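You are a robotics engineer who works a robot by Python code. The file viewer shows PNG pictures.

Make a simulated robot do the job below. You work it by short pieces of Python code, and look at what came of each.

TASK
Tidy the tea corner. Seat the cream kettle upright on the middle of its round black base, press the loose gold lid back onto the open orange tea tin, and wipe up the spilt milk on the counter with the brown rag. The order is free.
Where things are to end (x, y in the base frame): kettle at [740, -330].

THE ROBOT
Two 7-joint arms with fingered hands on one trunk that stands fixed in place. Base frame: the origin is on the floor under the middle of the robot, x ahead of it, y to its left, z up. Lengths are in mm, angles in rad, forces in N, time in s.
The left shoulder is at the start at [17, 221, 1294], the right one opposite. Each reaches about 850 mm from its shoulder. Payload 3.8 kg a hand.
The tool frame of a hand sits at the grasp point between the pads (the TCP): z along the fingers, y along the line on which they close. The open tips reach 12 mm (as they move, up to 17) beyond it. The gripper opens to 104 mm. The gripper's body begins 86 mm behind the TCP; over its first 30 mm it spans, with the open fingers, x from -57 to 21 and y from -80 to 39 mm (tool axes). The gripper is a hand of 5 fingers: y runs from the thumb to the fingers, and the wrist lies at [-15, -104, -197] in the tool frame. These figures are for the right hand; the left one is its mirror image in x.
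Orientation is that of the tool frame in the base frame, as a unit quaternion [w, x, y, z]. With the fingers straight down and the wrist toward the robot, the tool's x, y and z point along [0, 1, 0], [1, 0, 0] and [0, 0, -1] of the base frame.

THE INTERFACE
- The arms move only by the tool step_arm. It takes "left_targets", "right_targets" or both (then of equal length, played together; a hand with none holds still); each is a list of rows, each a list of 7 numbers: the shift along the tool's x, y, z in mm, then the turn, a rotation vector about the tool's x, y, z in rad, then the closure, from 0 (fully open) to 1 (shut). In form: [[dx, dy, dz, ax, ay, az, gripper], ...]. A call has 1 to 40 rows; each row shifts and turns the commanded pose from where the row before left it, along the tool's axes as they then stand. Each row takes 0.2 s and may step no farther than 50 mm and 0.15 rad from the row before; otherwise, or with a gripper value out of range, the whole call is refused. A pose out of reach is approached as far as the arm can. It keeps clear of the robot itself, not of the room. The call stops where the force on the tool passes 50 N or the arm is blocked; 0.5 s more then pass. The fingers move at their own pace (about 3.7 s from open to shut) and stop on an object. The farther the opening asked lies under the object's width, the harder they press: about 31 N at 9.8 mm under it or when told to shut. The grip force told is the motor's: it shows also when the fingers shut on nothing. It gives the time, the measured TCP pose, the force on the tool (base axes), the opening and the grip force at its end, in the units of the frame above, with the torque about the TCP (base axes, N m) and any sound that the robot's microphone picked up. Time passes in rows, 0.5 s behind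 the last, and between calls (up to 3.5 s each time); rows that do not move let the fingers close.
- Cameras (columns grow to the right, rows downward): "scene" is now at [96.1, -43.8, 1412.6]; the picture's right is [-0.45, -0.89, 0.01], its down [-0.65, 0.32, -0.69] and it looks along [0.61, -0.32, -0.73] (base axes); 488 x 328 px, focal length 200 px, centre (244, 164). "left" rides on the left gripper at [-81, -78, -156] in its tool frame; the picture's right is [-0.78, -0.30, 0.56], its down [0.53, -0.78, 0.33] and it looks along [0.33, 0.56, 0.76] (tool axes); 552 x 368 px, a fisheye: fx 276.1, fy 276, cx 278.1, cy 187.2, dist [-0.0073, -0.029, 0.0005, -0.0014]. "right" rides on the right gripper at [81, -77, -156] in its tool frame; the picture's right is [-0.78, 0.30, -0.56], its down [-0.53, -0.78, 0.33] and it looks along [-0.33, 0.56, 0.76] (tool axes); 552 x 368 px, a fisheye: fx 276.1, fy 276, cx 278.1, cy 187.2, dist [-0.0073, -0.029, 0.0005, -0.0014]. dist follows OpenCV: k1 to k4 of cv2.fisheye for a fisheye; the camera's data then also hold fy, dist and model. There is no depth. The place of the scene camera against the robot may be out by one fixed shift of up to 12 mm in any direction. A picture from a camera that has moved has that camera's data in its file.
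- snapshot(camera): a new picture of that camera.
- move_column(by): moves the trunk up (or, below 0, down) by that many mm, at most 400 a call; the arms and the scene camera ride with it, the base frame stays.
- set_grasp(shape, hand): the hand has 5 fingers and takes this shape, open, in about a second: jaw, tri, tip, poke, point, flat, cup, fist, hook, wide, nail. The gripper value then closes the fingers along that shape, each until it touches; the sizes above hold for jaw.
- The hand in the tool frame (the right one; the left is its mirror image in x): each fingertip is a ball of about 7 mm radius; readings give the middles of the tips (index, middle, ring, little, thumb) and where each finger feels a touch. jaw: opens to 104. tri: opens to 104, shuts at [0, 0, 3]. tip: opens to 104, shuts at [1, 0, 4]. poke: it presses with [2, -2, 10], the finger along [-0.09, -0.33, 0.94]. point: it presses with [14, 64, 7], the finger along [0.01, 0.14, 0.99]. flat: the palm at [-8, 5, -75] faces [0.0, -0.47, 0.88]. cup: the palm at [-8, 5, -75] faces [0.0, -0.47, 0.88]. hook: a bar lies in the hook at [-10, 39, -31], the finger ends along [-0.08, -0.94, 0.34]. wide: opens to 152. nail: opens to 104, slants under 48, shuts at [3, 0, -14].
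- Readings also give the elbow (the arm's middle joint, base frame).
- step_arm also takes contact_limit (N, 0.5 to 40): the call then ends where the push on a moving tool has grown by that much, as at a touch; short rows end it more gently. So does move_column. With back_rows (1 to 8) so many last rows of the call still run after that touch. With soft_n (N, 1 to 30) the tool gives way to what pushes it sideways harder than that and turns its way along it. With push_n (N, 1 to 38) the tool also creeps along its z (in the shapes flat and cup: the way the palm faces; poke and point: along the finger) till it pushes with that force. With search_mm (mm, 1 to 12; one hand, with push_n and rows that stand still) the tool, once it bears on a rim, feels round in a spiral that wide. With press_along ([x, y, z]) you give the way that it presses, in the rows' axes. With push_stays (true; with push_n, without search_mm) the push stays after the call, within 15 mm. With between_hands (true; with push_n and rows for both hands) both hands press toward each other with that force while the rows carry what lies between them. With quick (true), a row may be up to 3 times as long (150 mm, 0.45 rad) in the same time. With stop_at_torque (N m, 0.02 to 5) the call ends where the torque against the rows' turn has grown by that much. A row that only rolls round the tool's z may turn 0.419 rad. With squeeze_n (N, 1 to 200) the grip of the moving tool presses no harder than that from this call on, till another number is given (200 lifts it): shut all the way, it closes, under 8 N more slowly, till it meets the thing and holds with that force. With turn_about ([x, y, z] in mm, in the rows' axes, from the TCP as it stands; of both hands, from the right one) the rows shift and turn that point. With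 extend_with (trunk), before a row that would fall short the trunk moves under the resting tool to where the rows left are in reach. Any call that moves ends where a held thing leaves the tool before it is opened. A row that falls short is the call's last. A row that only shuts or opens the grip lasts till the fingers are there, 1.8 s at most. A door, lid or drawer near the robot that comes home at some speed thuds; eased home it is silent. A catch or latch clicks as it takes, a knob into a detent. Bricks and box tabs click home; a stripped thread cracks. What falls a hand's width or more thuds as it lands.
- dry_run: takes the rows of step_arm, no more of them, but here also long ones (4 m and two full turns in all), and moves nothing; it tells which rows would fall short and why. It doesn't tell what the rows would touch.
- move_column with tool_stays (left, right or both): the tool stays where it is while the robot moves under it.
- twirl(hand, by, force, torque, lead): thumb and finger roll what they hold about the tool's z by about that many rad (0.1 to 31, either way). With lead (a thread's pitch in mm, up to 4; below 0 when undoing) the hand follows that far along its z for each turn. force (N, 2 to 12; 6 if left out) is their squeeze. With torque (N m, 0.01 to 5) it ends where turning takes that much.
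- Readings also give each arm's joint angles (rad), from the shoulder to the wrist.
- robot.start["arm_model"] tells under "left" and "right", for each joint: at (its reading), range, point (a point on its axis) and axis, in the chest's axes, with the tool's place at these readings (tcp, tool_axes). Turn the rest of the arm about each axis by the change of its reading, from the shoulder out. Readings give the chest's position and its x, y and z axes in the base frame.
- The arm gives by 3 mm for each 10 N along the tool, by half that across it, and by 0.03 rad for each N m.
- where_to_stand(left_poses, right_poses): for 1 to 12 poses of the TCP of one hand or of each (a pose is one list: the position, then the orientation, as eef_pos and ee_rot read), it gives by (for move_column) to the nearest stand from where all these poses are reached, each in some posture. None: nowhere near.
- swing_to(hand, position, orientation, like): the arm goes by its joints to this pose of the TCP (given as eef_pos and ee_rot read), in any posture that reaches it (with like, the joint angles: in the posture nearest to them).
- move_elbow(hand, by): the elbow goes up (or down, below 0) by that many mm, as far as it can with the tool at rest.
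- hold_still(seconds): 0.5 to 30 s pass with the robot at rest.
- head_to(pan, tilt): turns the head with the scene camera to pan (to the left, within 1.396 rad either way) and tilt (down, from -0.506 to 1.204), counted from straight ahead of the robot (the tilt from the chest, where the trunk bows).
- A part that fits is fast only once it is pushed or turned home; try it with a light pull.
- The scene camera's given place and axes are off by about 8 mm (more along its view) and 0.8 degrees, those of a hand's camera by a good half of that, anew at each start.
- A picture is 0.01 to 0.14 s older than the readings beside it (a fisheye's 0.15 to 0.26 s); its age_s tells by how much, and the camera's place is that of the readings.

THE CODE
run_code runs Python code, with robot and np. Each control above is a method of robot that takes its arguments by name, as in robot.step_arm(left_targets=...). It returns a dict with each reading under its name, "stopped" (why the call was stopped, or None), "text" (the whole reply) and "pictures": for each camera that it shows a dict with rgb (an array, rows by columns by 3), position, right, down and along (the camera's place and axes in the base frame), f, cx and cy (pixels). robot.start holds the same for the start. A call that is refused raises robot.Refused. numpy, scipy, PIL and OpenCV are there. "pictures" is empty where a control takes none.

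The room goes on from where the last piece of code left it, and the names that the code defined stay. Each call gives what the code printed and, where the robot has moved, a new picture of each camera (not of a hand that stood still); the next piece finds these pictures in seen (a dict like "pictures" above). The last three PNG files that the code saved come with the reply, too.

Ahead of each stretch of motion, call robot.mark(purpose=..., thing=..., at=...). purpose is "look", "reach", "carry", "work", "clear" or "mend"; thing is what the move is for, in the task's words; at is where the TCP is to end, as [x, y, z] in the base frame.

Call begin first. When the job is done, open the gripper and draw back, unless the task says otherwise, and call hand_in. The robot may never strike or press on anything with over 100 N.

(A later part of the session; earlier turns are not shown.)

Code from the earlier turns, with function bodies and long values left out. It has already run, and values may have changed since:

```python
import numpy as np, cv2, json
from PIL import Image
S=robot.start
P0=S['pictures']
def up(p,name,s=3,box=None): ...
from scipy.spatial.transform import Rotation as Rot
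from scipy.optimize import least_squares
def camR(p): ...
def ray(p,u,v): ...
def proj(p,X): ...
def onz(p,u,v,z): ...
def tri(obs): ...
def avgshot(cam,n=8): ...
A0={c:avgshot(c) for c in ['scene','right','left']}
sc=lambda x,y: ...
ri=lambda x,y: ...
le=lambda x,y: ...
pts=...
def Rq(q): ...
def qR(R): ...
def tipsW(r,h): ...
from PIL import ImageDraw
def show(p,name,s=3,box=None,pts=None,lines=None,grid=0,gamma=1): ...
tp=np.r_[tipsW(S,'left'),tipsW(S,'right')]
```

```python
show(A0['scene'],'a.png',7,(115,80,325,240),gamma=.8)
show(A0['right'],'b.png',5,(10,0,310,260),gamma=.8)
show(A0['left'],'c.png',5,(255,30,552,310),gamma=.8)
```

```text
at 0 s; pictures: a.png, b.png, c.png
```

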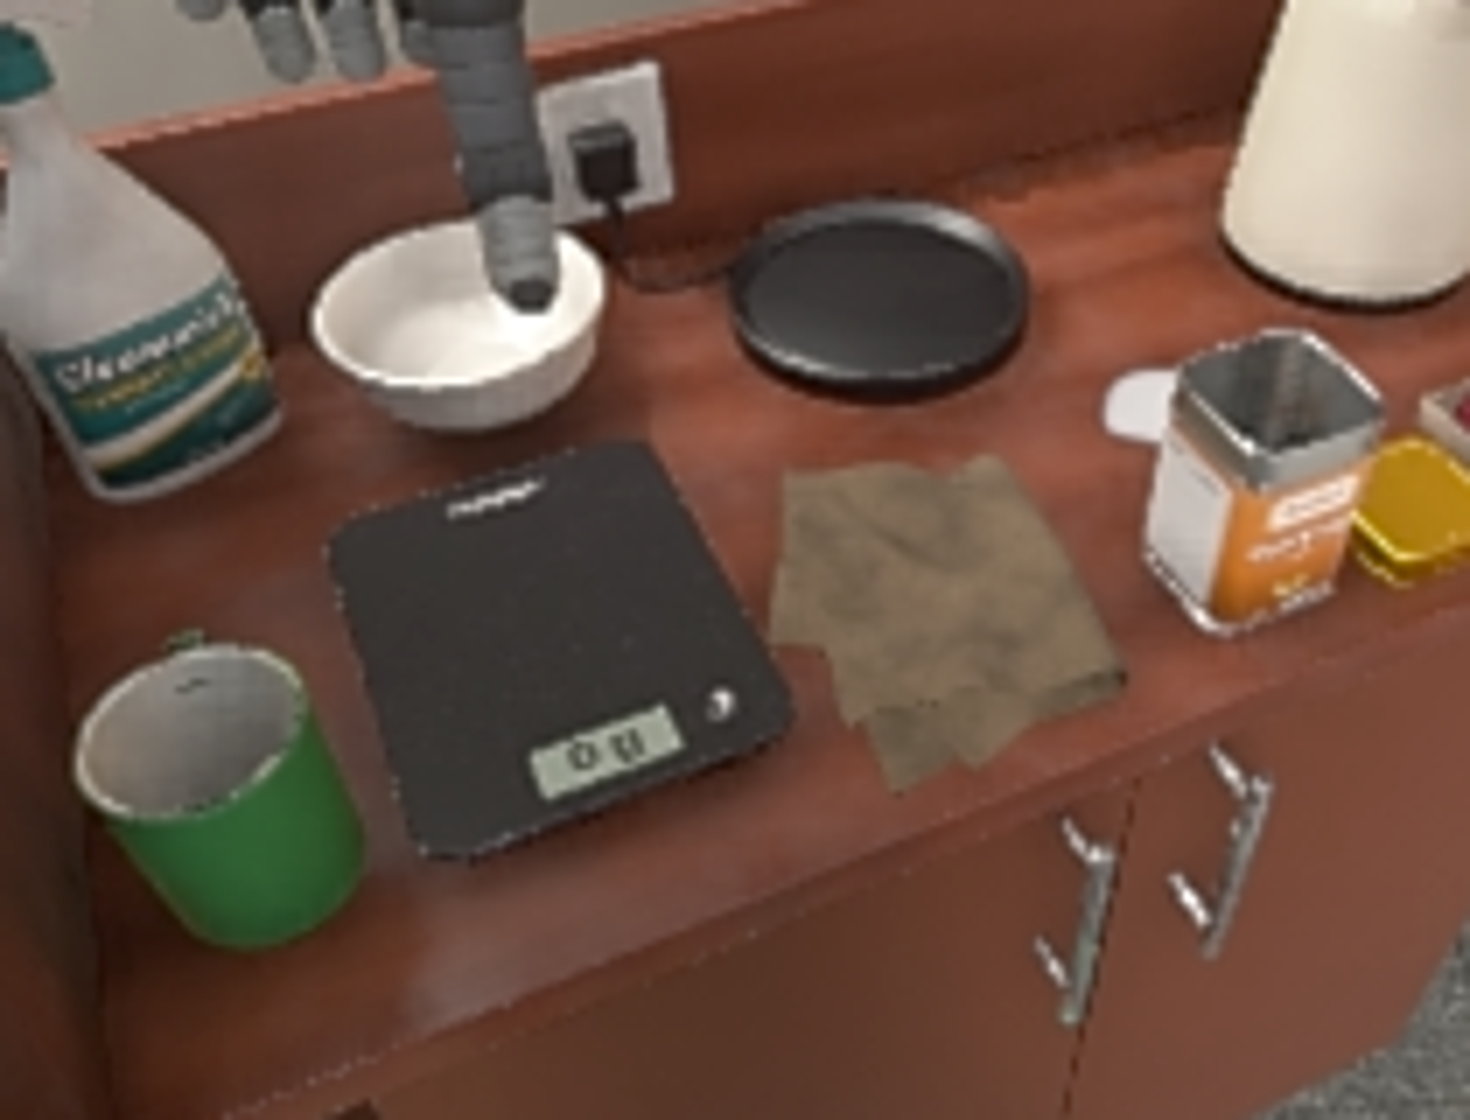

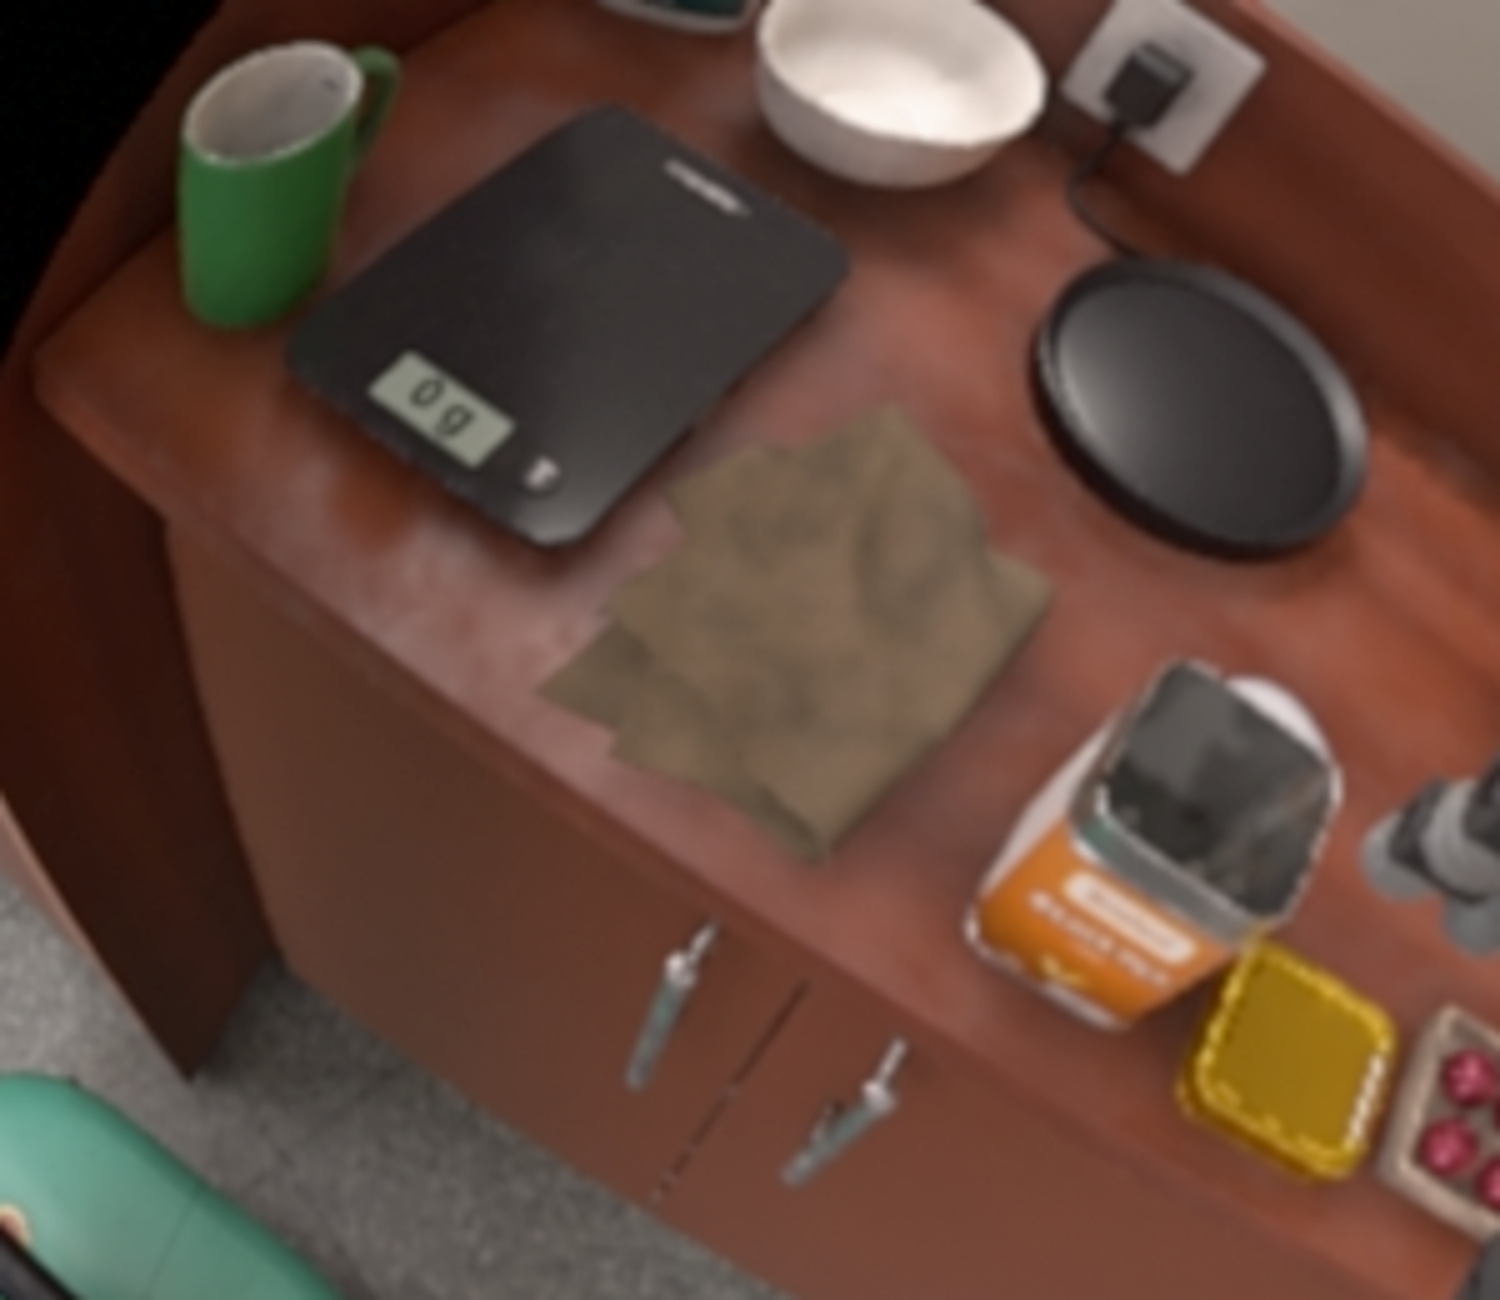

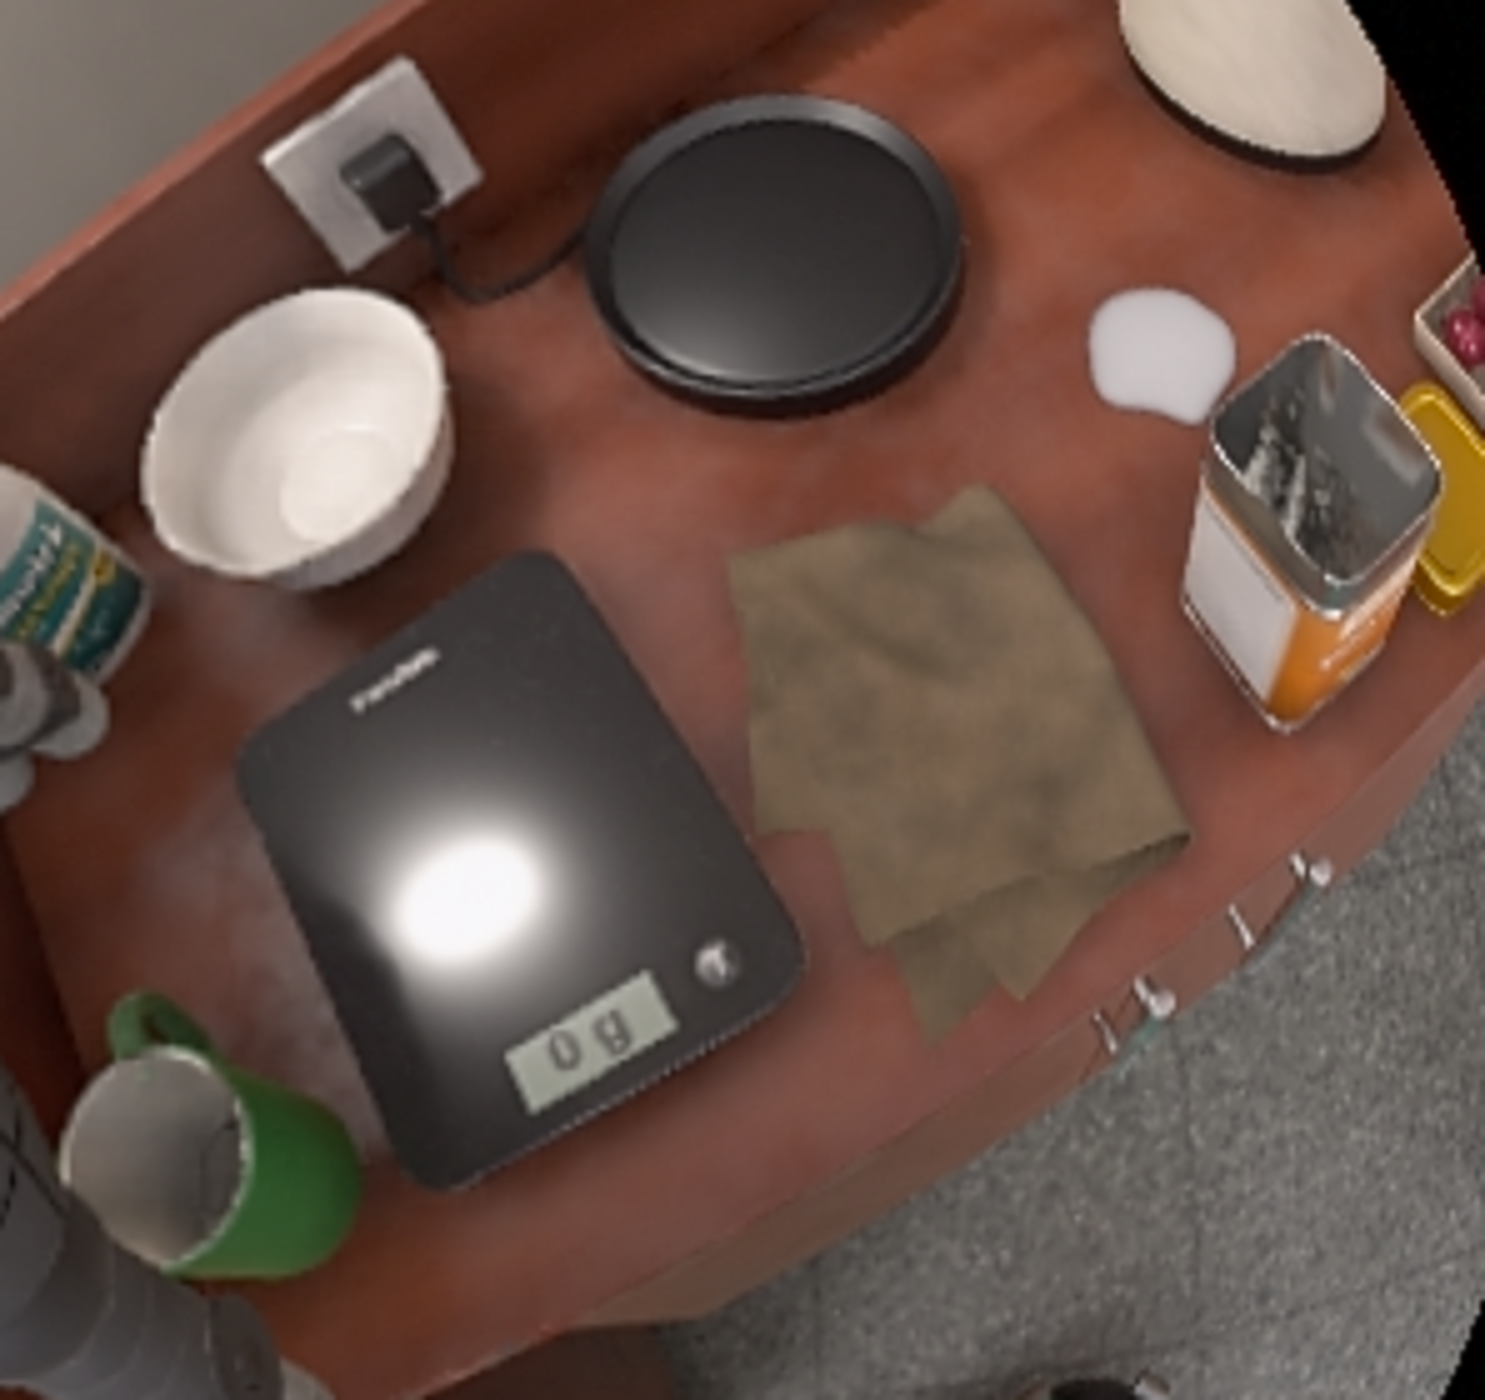

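```python
V={'s0':('scene',A0['scene']),'r0':('right',A0['right']),'l0':('left',A0['left'])}
OBS=[]  # name, view, u, v, sigma
def add(view,box,s,d,sig=.5):
    for k,(x,y) in d.items(): OBS.append((k,view,box[0]+x/s-.5,box[1]+y/s-.5,sig))
add('s0',(115,80),7,dict(dTL=(528,752),dTR=(665,705),dBR=(686,748),dBL=(546,802),logo=(495,498),button=(719,704),sTR=(657,63),sBR=(673,198),ragBL=(782,470),ragFL=(895,795),ragF2=(975,766),ragFR=(1127,680),ragL=(770,642),base=(879,285),mug=(192,731),bowl=(459,305),hRb=(1210,950),hLb=(1070,1018)))
add('r0',(10,0),5,dict(dTL=(408,350),dTR=(517,425),dBR=(474,469),dBL=(367,390),logo=(706,188),button=(541,473),sTR=(1265,68),sBR=(1182,174),sBL=(1062,90),ragBL=(893,400),ragFL=(537,691),ragF2=(608,751),ragFR=(820,858),ragL=(662,490),base=(1203,397),mug=(273,103),hRb=(792,1176),hLb=(636,1080)))
add('l0',(255,30),5,dict(dTL=(503,1052),dTR=(648,970),dBR=(679,1029),dBL=(532,1115),logo=(395,680),button=(718,963),sTR=(408,58),sBR=(483,177),sBL=(349,271),ragBL=(726,559),ragFL=(932,1043),ragF2=(1021,1000),ragFR=(1191,838),ragL=(757,837),base=(774,247),mug=(155,1158),bowl=(294,433)))
add('s0',(100,40),5,dict(tintop=(988,481),lid=(1095,557),ch1=(1133,497),ch2=(1165,523),ch3=(1165,484),ch4=(1197,512)),.7)
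add('r0',(100,0),4,dict(tintop=(615,633),lid=(675,845),ch1=(817,862),ch2=(798,917),ch3=(859,891),ch4=(843,945)),.7)
add('l0',(350,0),5,dict(tintop=(851,610)),.7)
KN={}
for h in ('left','right'):
    for i,t in enumerate(tipsW(S,h)): KN[h[0]+'0t%d'%i]=t
add('s0',(120,40),5,dict(l0t3=(118,197),l0t2=(180,238),l0t1=(230,238),l0t4=(350,398),r0t0=(1137,332),r0t4=(1418,492)),1.0)
add('r0',(200,130),5,dict(r0t0=(455,207),r0t1=(537,260),r0t2=(628,305),r0t4=(238,965)),2.5)
add('l0',(170,130),5,dict(l0t0=(492,215),l0t1=(415,268),l0t2=(327,307),l0t4=(705,925)),2.5)
CAL={c:np.zeros(6) for c in ('scene','right','left')}
def corr(p,cam,c=None):
    c=CAL[cam] if c is None else c
    R=camR(p); q=dict(p); q['position']=np.array(p['position'])+R@c[:3]
    R2=R@Rot.from_rotvec(c[3:6]).as_matrix(); q['right'],q['down'],q['along']=R2.T
    return q
PT={}
EXTRA=[lambda P:[(P['base'][0]-740)/3,(P['base'][1]+330)/3,(P['ragFL'][2]-P['ragBL'][2])/3,(P['logo'][2]-P['dTL'][2])/1,(P['dTR'][2]-P['dTL'][2])/.3,(P['dBR'][2]-P['dTL'][2])/.3,(P['dBL'][2]-P['dTL'][2])/.3,
  (P['sTR'][0]-P['sBR'][0])/2,(P['sTR'][1]-P['sBR'][1])/1,(P['sBL'][2]-P['sBR'][2])/1,(P['hRb'][2]-P['hLb'][2])/1]]
def BA(verbose=True):
    names=sorted({o[0] for o in OBS if o[0] not in KN and sum(1 for q in OBS if q[0]==o[0])>1})
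    cams=list(CAL)
    x0=np.concatenate([CAL[c] for c in cams]+[PT[n] if n in PT else tri([(V[o[1]][1],o[2],o[3]) for o in OBS if o[0]==n])[0] for n in names])
    obs=[o for o in OBS if o[0] in KN or o[0] in names]
    def f(x,det=False):
        C={c:x[6*i:6*i+6] for i,c in enumerate(cams)}
        P={n:x[18+3*i:21+3*i] for i,n in enumerate(names)}; P.update(KN)
        r=[];D=[]
        for v,(c,p) in V.items():
            oo=[o for o in obs if o[1]==v]
            if not oo: continue
            e=proj(corr(p,c,C[c]),[P[o[0]] for o in oo])-np.array([o[2:4] for o in oo])
            D+=[(o[0],v,ee) for o,ee in zip(oo,e)]
            r+=list((e/np.array([[o[4]] for o in oo])).ravel())
        if det: return C,P,D
        r+=list(C['scene']/[9,9,11,.01,.01,.01])
        for c in('right','left'): r+=list(C[c]/[2.5,2.5,3.5,.006,.006,.006])
        for e in EXTRA: r+=e(P)
        return np.array(r)
    s=least_squares(f,x0,x_scale='jac',loss='soft_l1',f_scale=2)
    C,P,D=f(s.x,True); CAL.update(C); PT.update({n:P[n] for n in names})
    sd=np.sqrt(np.diag(np.linalg.pinv(s.jac.T@s.jac)))
    if verbose:
        for c in cams: print(c,C[c][:3],np.degrees(C[c][3:]))
        for i,n in enumerate(names): print(n,P[n],sd[18+3*i:21+3*i])
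        print([(a,b,e.round(1)) for a,b,e in D if np.abs(e).max()>1], s.cost)
BA()
def topview(p,z,name,x=(350,900),y=(100,-800),s=1.6,grid=50,gamma=.8,pts=None,lines=None):
    ys=np.arange(y[0],y[1],-1/s); xs=np.arange(x[1],x[0],-1/s)
    Y,X=np.meshgrid(ys,xs); uv=proj(p,np.c_[X.ravel(),Y.ravel(),np.full(X.size,z)]).astype(np.float32)
    im=cv2.remap(p['rgb'],uv[:,0].reshape(X.shape),uv[:,1].reshape(X.shape),cv2.INTER_CUBIC)
    im=(255*(im/255.)**gamma).astype(np.uint8)
    I=Image.fromarray(im);D=ImageDraw.Draw(I,'RGBA')
    for gx in range(int(np.ceil(x[0]/grid))*grid,int(x[1])+1,grid):
        D.line([(0,(x[1]-gx)*s),(I.width,(x[1]-gx)*s)],fill=(255,255,255,60)); D.text((2,(x[1]-gx)*s),str(gx))
    for gy in range(int(np.ceil(y[1]/grid))*grid,int(y[0])+1,grid):
        D.line([((y[0]-gy)*s,0),((y[0]-gy)*s,I.height)],fill=(255,255,255,60)); D.text(((y[0]-gy)*s+2,2),str(gy))
    for L in (lines or []): D.line([((y[0]-q[1])*s,(x[1]-q[0])*s) for q in L],fill=(0,255,255,255))
    for q in (pts if pts is not None else []):
        u,v=(y[0]-q[1])*s,(x[1]-q[0])*s; D.ellipse([u-3,v-3,u+3,v+3],outline=(255,0,255),width=2)
    if name: I.save(name)
    return I
C0={c:corr(A0[c],c) for c in A0}
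ZC=PT['ragFL'][2]-1
for c,n in zip(C0,'abc'): topview(C0[c],ZC,n+'.png')
```

```text
scene [-14.08   1.56   8.61] [-0.63 -0.57 -0.39]
right [0.29 1.13 5.49] [-0.3   0.33  0.06]
left [-0.31 -0.85 -4.08] [ 0.05 -0.08 -0.01]
base [ 739.25 -330.97  913.5 ] [2.72 1.65 3.64]
bowl [781.15 -98.05 947.1 ] [7.89 2.   7.39]
button [ 486.31 -133.35  914.4 ] [2.2  1.33 3.82]
ch1 [ 502.83 -586.29  904.13] [ 7.5   8.1  10.81]
ch2 [ 464.47 -581.58  909.01] [ 6.41  7.73 10.34]
ch3 [ 500.52 -616.07  907.17] [ 7.94  9.39 11.43]
ch4 [ 466.11 -615.89  906.13] [ 7.01  9.26 11.3 ]
dBL [472.41 -48.1  913.21] [1.92 1.52 3.32]
dBR [ 472.34 -110.36  913.19] [1.91 1.32 3.32]
dTL [498.94 -47.92 913.21] [2.07 1.55 3.32]
dTR [ 498.24 -110.15  913.22] [2.04 1.33 3.32]
hLb [ 391.21 -284.68  650.81] [3.06 2.13 8.38]
hRb [ 391.48 -379.56  650.88] [3.15 2.73 8.39]
lid [ 450.39 -494.18  926.18] [5.47 5.06 9.1 ]
logo [662.97 -77.87 912.95] [3.12 1.69 3.46]
mug [502.02  62.02 989.21] [2.29 2.08 3.43]
ragBL [ 628.79 -220.33  901.64] [3.28 1.47 4.15]
ragF2 [ 416.36 -222.6   901.64] [1.84 1.2  3.74]
ragFL [ 421.42 -186.77  898.45] [1.83 1.22 3.74]
ragFR [ 426.39 -308.16  905.06] [1.96 1.38 3.91]
ragL [ 524.89 -169.95  895.79] [2.54 1.33 4.25]
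sBL [ 865.69 -163.54  930.91] [6.06 1.98 5.11]
sBR [ 864.99 -247.11  930.78] [5.84 1.85 5.07]
sTR [ 865.33 -247.09 1015.8 ] [5.88 1.8  4.33]
tintop [ 472.48 -401.55 1004.86] [2.49 1.97 3.76]
[('r0t2', 'r0', array([-0.4,  1.4])), ('r0t4', 'r0', array([ 0.1, -2.4]))] 19.943213124084814
at 0 s; pictures: a.png, b.png, c.png
```

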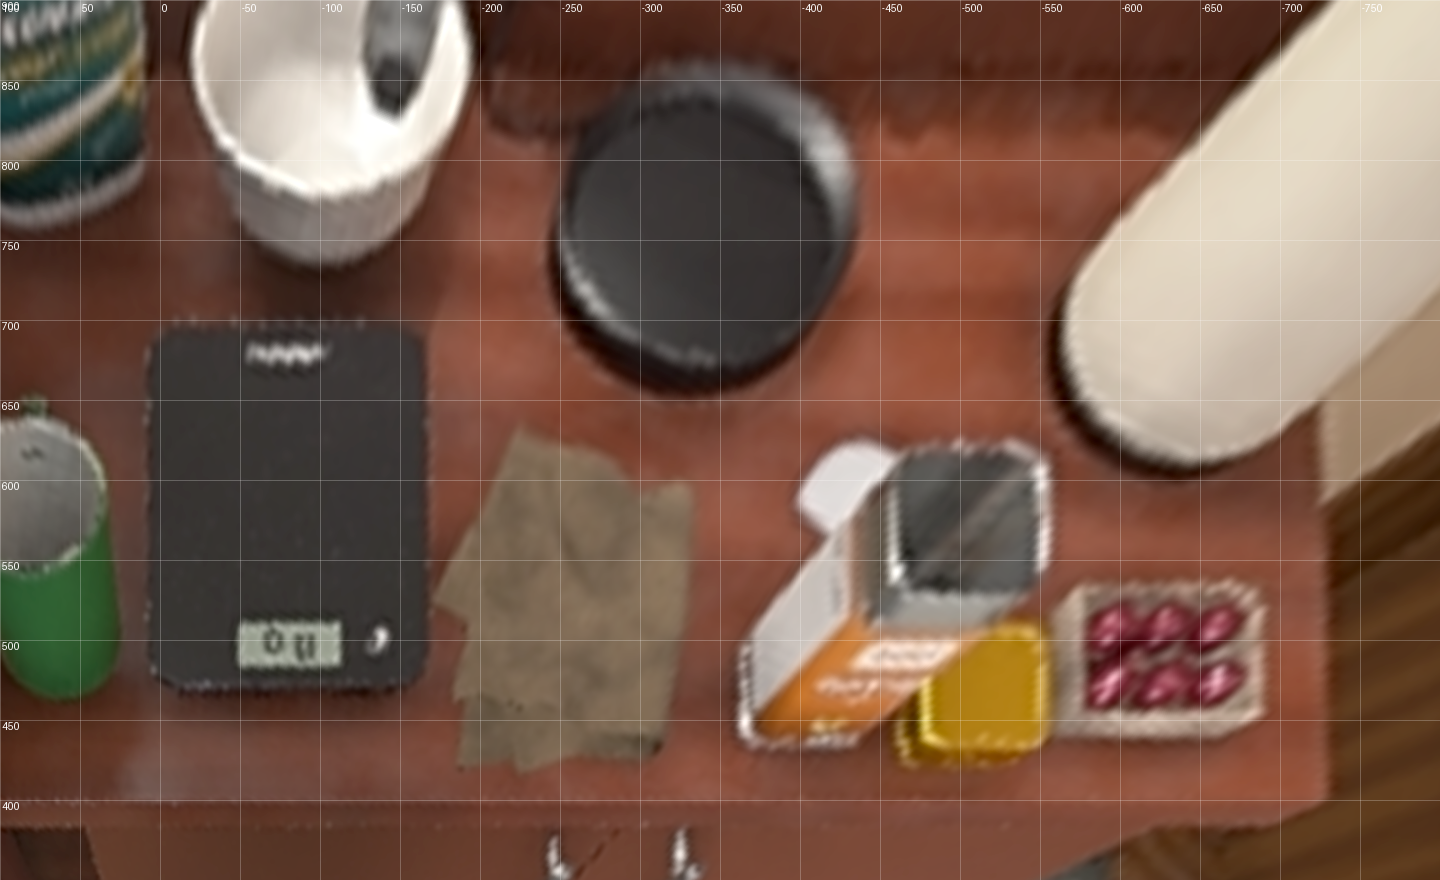

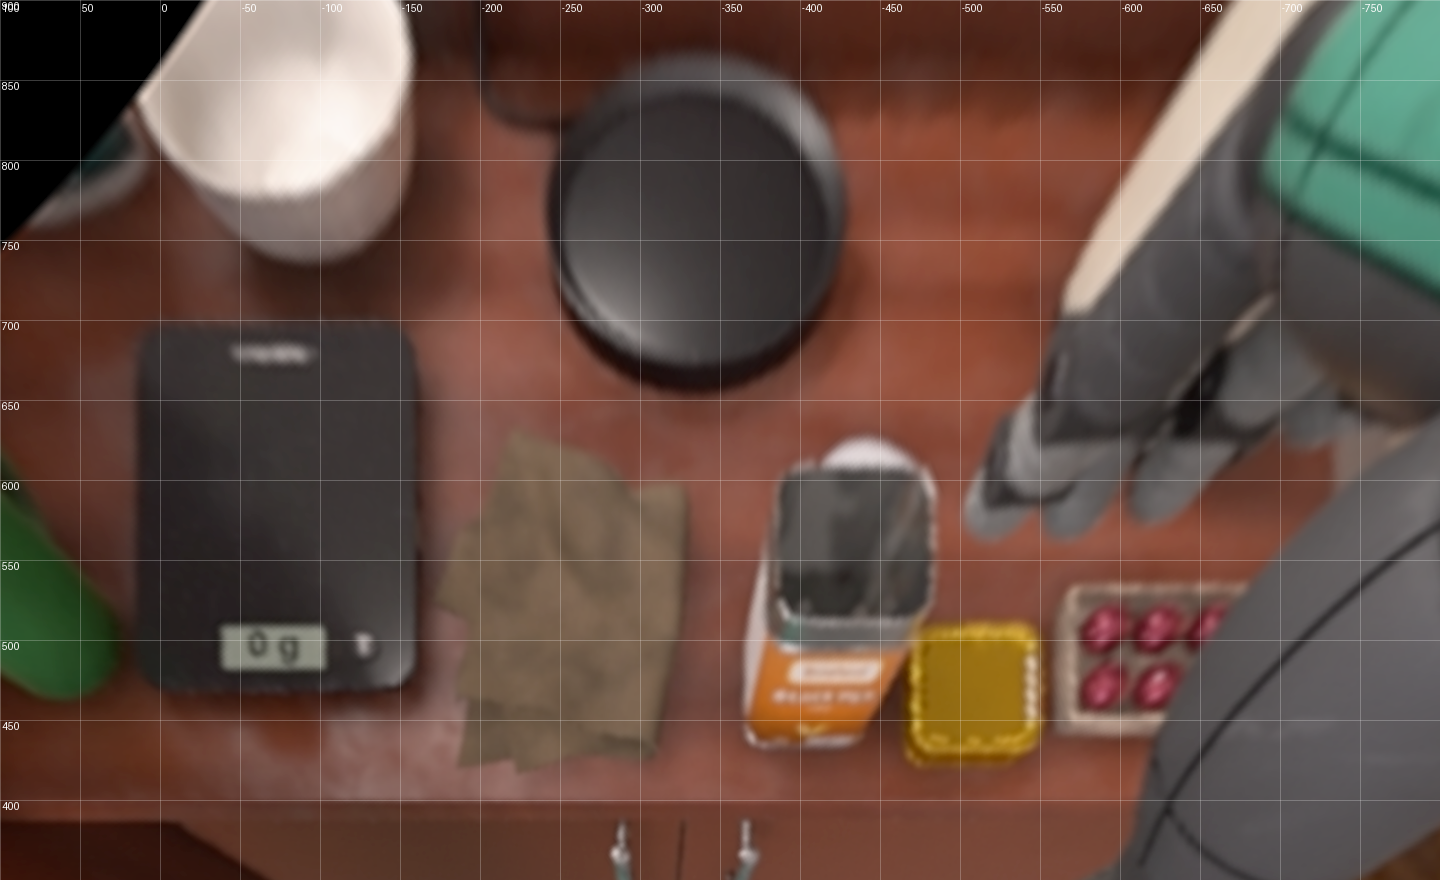

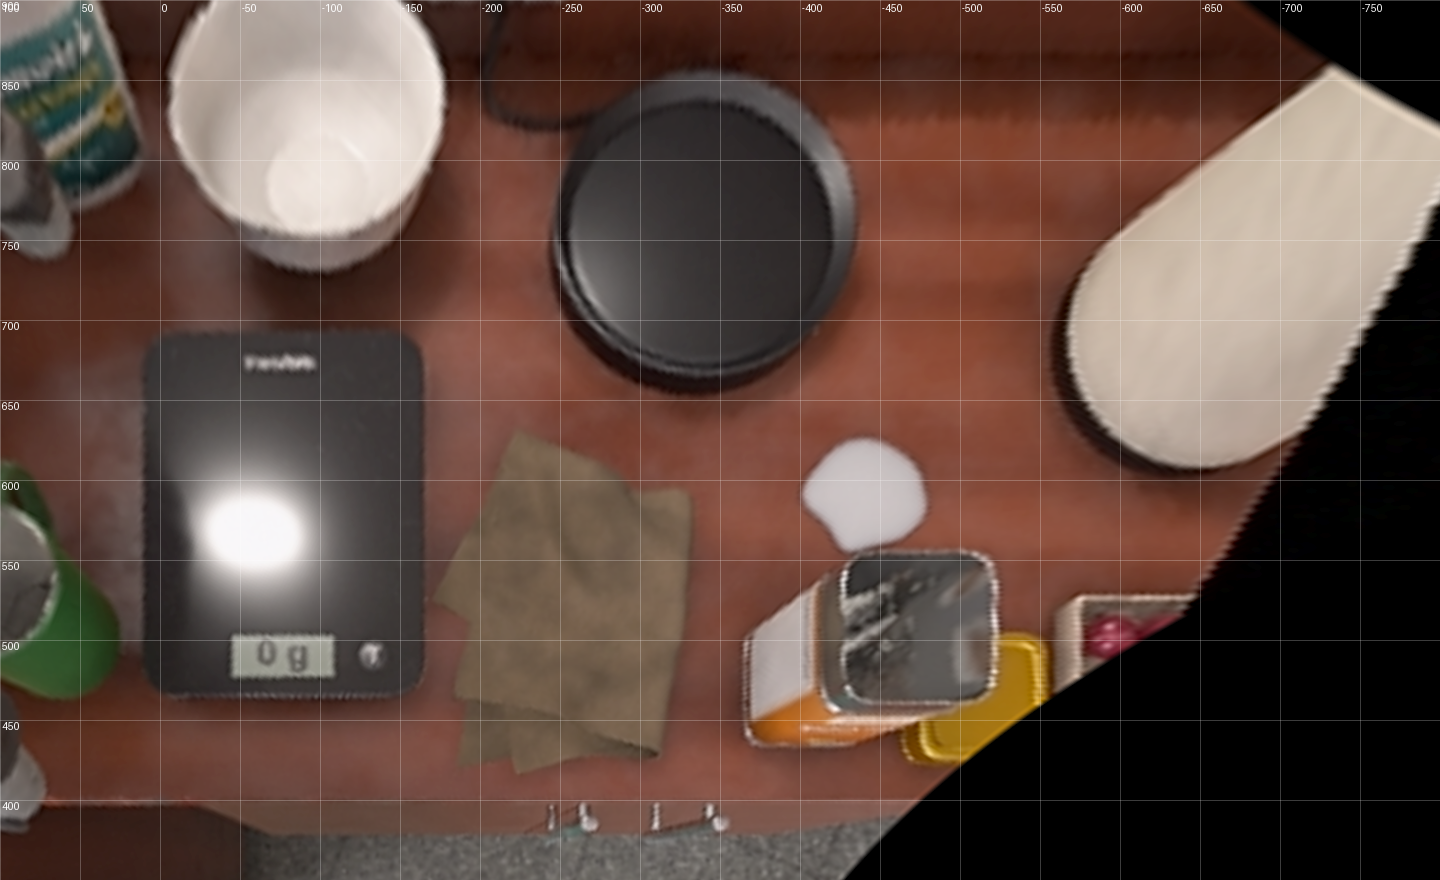

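```python
def circ(c,r,z,n=60): 
    t=np.linspace(0,2*np.pi,n); return np.c_[c[0]+r*np.cos(t),c[1]+r*np.sin(t),np.full(n,z)]
def rsq(c,w,z,rad=12,yaw=0):
    L=[]
    for k,(a,b) in enumerate([(1,1),(-1,1),(-1,-1),(1,-1)]):
        for t in np.linspace(0,np.pi/2,6)+k*np.pi/2: L.append([a*(w/2-rad)+rad*np.cos(t),b*(w/2-rad)+rad*np.sin(t)])
    L=np.array(L+[L[0]])@np.array([[np.cos(yaw),np.sin(yaw)],[-np.sin(yaw),np.cos(yaw)]])
    return np.c_[L+np.array(c[:2]),np.full(len(L),z)]
s2=lambda x,y:(C0['scene'],270+x/10-.5,50+y/10-.5)
r2=lambda x,y:(C0['right'],290+x/8-.5,90+y/8-.5)
print('knob',tri([s2(520,148),r2(882,340)]))
print('hdl',tri([s2(385,130),r2(850,235)]))
for z in (1070,1080,1090,1100,1110,1120): print(z,onz(*s2(520,148),z),onz(*r2(882,340),z),'handle',onz(*s2(385,130),z),onz(*r2(850,235),z),'spout',onz(*s2(565,298),z))
K=(680,-632)
Ls=[circ(K,74,899),circ(K,76,912),circ(K,58,1082)]
show(C0['scene'],'a.png',12,(280,55,350,135),lines=Ls,gamma=.6)
show(C0['right'],'b.png',10,(305,95,425,180),lines=Ls,gamma=.6)
Is=[topview(C0[c],1005,None,x=(400,540),y=(-330,-470),s=3.5,grid=20) for c in C0]+[topview(C0[c],918,None,x=(390,530),y=(-440,-580),s=3.5,grid=20) for c in C0]
def mont(Is,name,nc=3):
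    w=max(i.width for i in Is);h=max(i.height for i in Is)
    M=Image.new('RGB',(w*nc,h*((len(Is)+nc-1)//nc)))
    for k,i in enumerate(Is): M.paste(i,(k%nc*w,k//nc*h))
    M.save(name)
mont(Is,'c.png')
```

```text
knob (array([ 673.43, -632.62, 1115.79]), [1.4, 1.4])
hdl (array([ 779.5 , -664.85, 1081.61]), [1.6, 1.6])
1070 [ 759.71 -724.38 1070.  ] [ 770.99 -700.02 1070.  ] handle [ 799.93 -684.44 1070.  ] [ 808.86 -682.87 1070.  ] spout [ 640.2  -642.66 1070.  ]
1080 [ 740.22 -703.76 1080.  ] [ 750.36 -685.71 1080.  ] handle [ 779.25 -665.01 1080.  ] [ 786.84 -669.18 1080.  ] spout [ 624.28 -624.49 1080.  ]
1090 [ 720.73 -683.14 1090.  ] [ 729.73 -671.4  1090.  ] handle [ 758.56 -645.59 1090.  ] [ 764.83 -655.5  1090.  ] spout [ 608.36 -606.31 1090.  ]
1100 [ 701.25 -662.53 1100.  ] [ 709.1  -657.09 1100.  ] handle [ 737.87 -626.16 1100.  ] [ 742.82 -641.81 1100.  ] spout [ 592.44 -588.13 1100.  ]
1110 [ 681.76 -641.91 1110.  ] [ 688.47 -642.78 1110.  ] handle [ 717.19 -606.74 1110.  ] [ 720.81 -628.13 1110.  ] spout [ 576.52 -569.95 1110.  ]
1120 [ 662.28 -621.29 1120.  ] [ 667.84 -628.47 1120.  ] handle [ 696.5  -587.31 1120.  ] [ 698.79 -614.45 1120.  ] spout [ 560.6  -551.77 1120.  ]
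at 0 s; pictures: a.png, b.png, c.png
```

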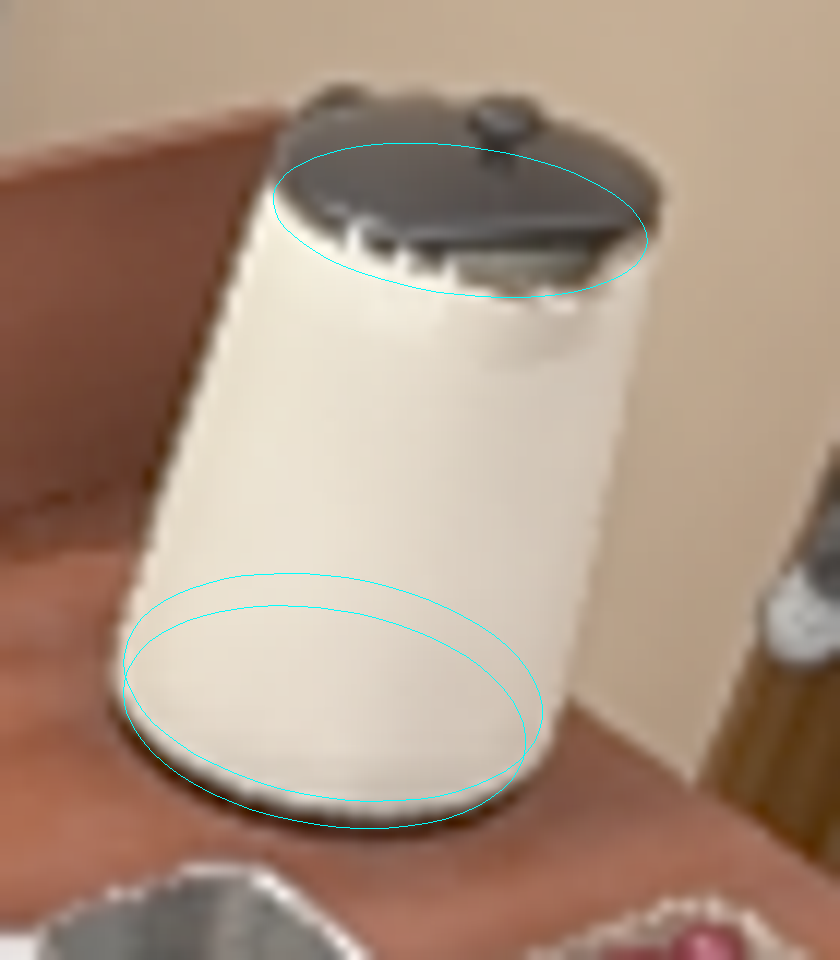

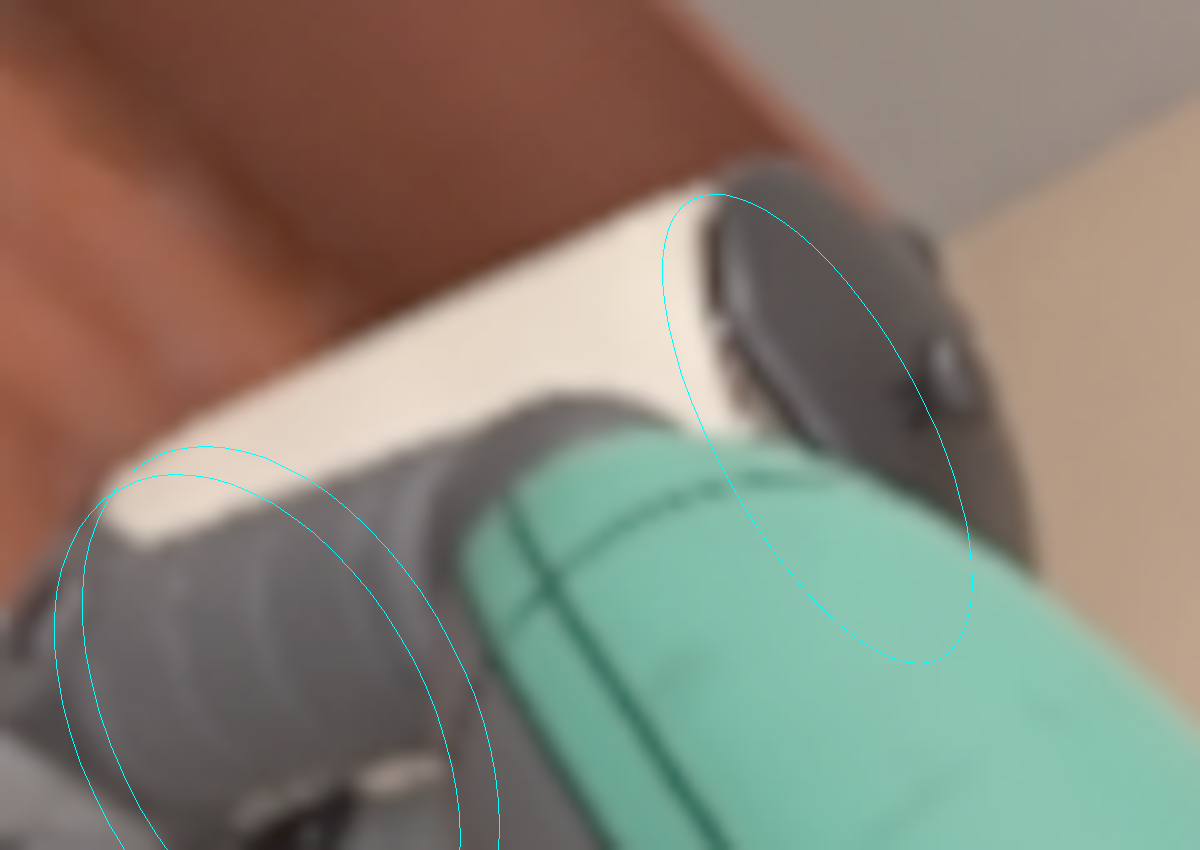

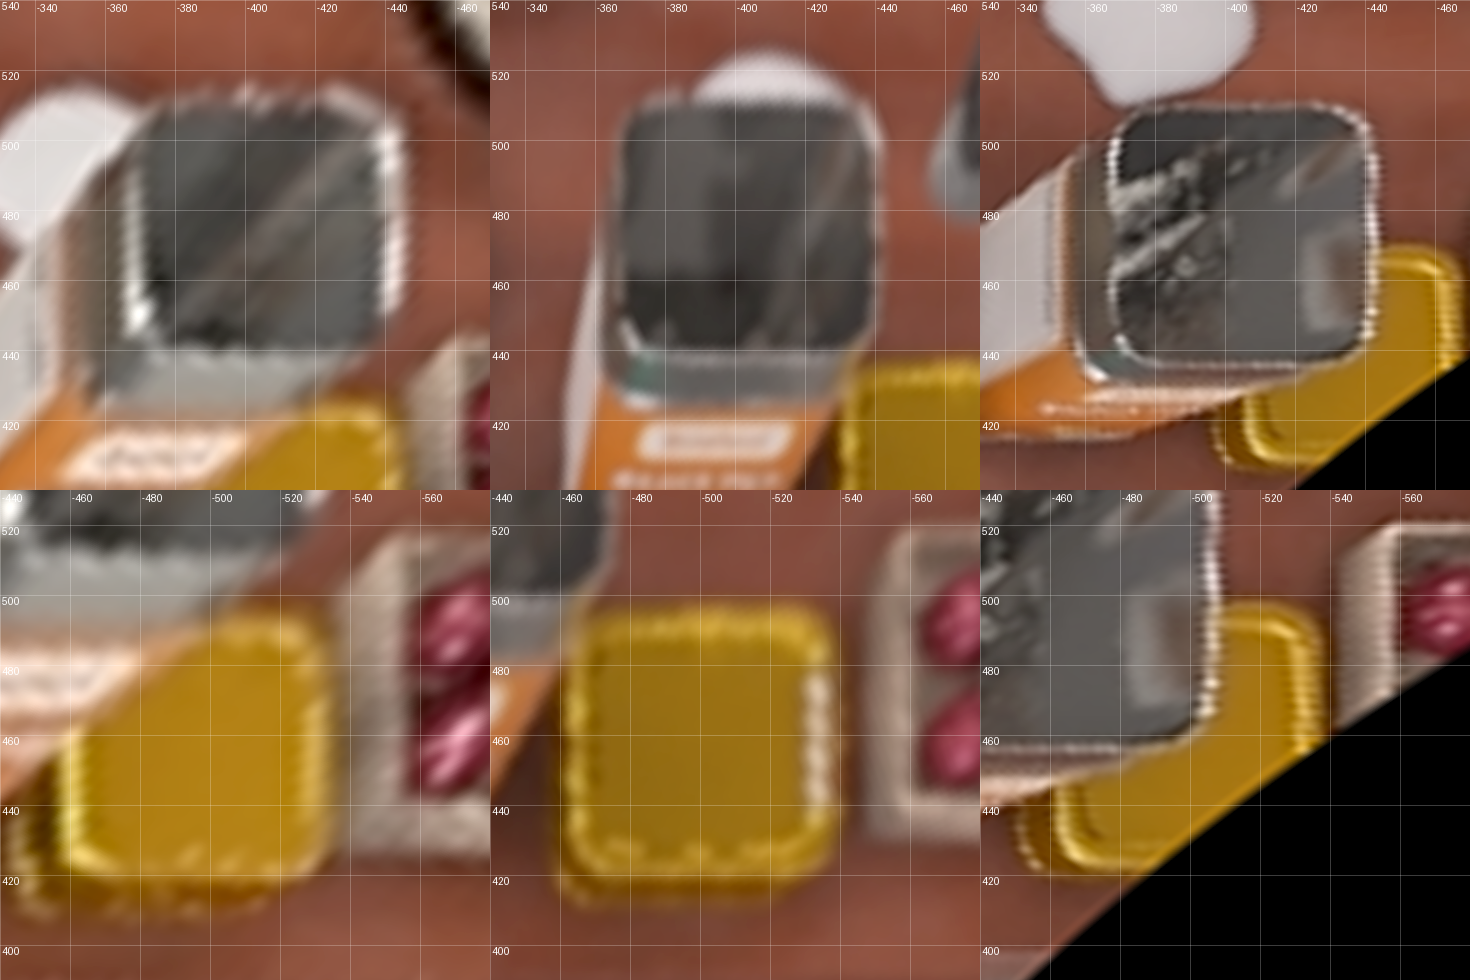

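```python
R0=np.array([[0,1,0],[1,0,0],[0,0,-1.]]).T
Rz=lambda d:Rot.from_euler('z',d,degrees=True).as_matrix()
Ry=lambda d:Rot.from_euler('y',d,degrees=True).as_matrix()
Rx=lambda d:Rot.from_euler('x',d,degrees=True).as_matrix()
def ori(yaw=0,pitch=0,roll=0): return Rz(yaw)@Ry(-pitch)@R0@Rz(roll)   # pitch>0: fingers point forward
def wts(*poses,h='right'):
    r=robot.where_to_stand(**{h+'_poses':[list(map(float,p))+qR(R) for p,R in poses]}); return r
r=wts(((780,-665,1060),ori(-30,45))); print(r)
for d in (750,800,850,900,950,1000,1050,1100,1150):
    for z,pt in ((1050,50),):
        r=wts(((d,-221,z),ori(0,pt))); print(d,z,r['text'])
show(C0['scene'],'a.png',3,gamma=.6)
show(C0['left'],'b.png',2.7,gamma=.5)
show(C0['right'],'c.png',2.7,gamma=.5)
```

```text
{'stopped': None, 'text': 'by: None', 'by': None, 'pictures': {}}
750 1050 by: -100.0
800 1050 by: -300.0
850 1050 by: -300.0
900 1050 by: -300.0
950 1050 by: None
1000 1050 by: None
1050 1050 by: None
1100 1050 by: None
1150 1050 by: None
at 0 s; pictures: scene, a.png, b.png, c.png
```

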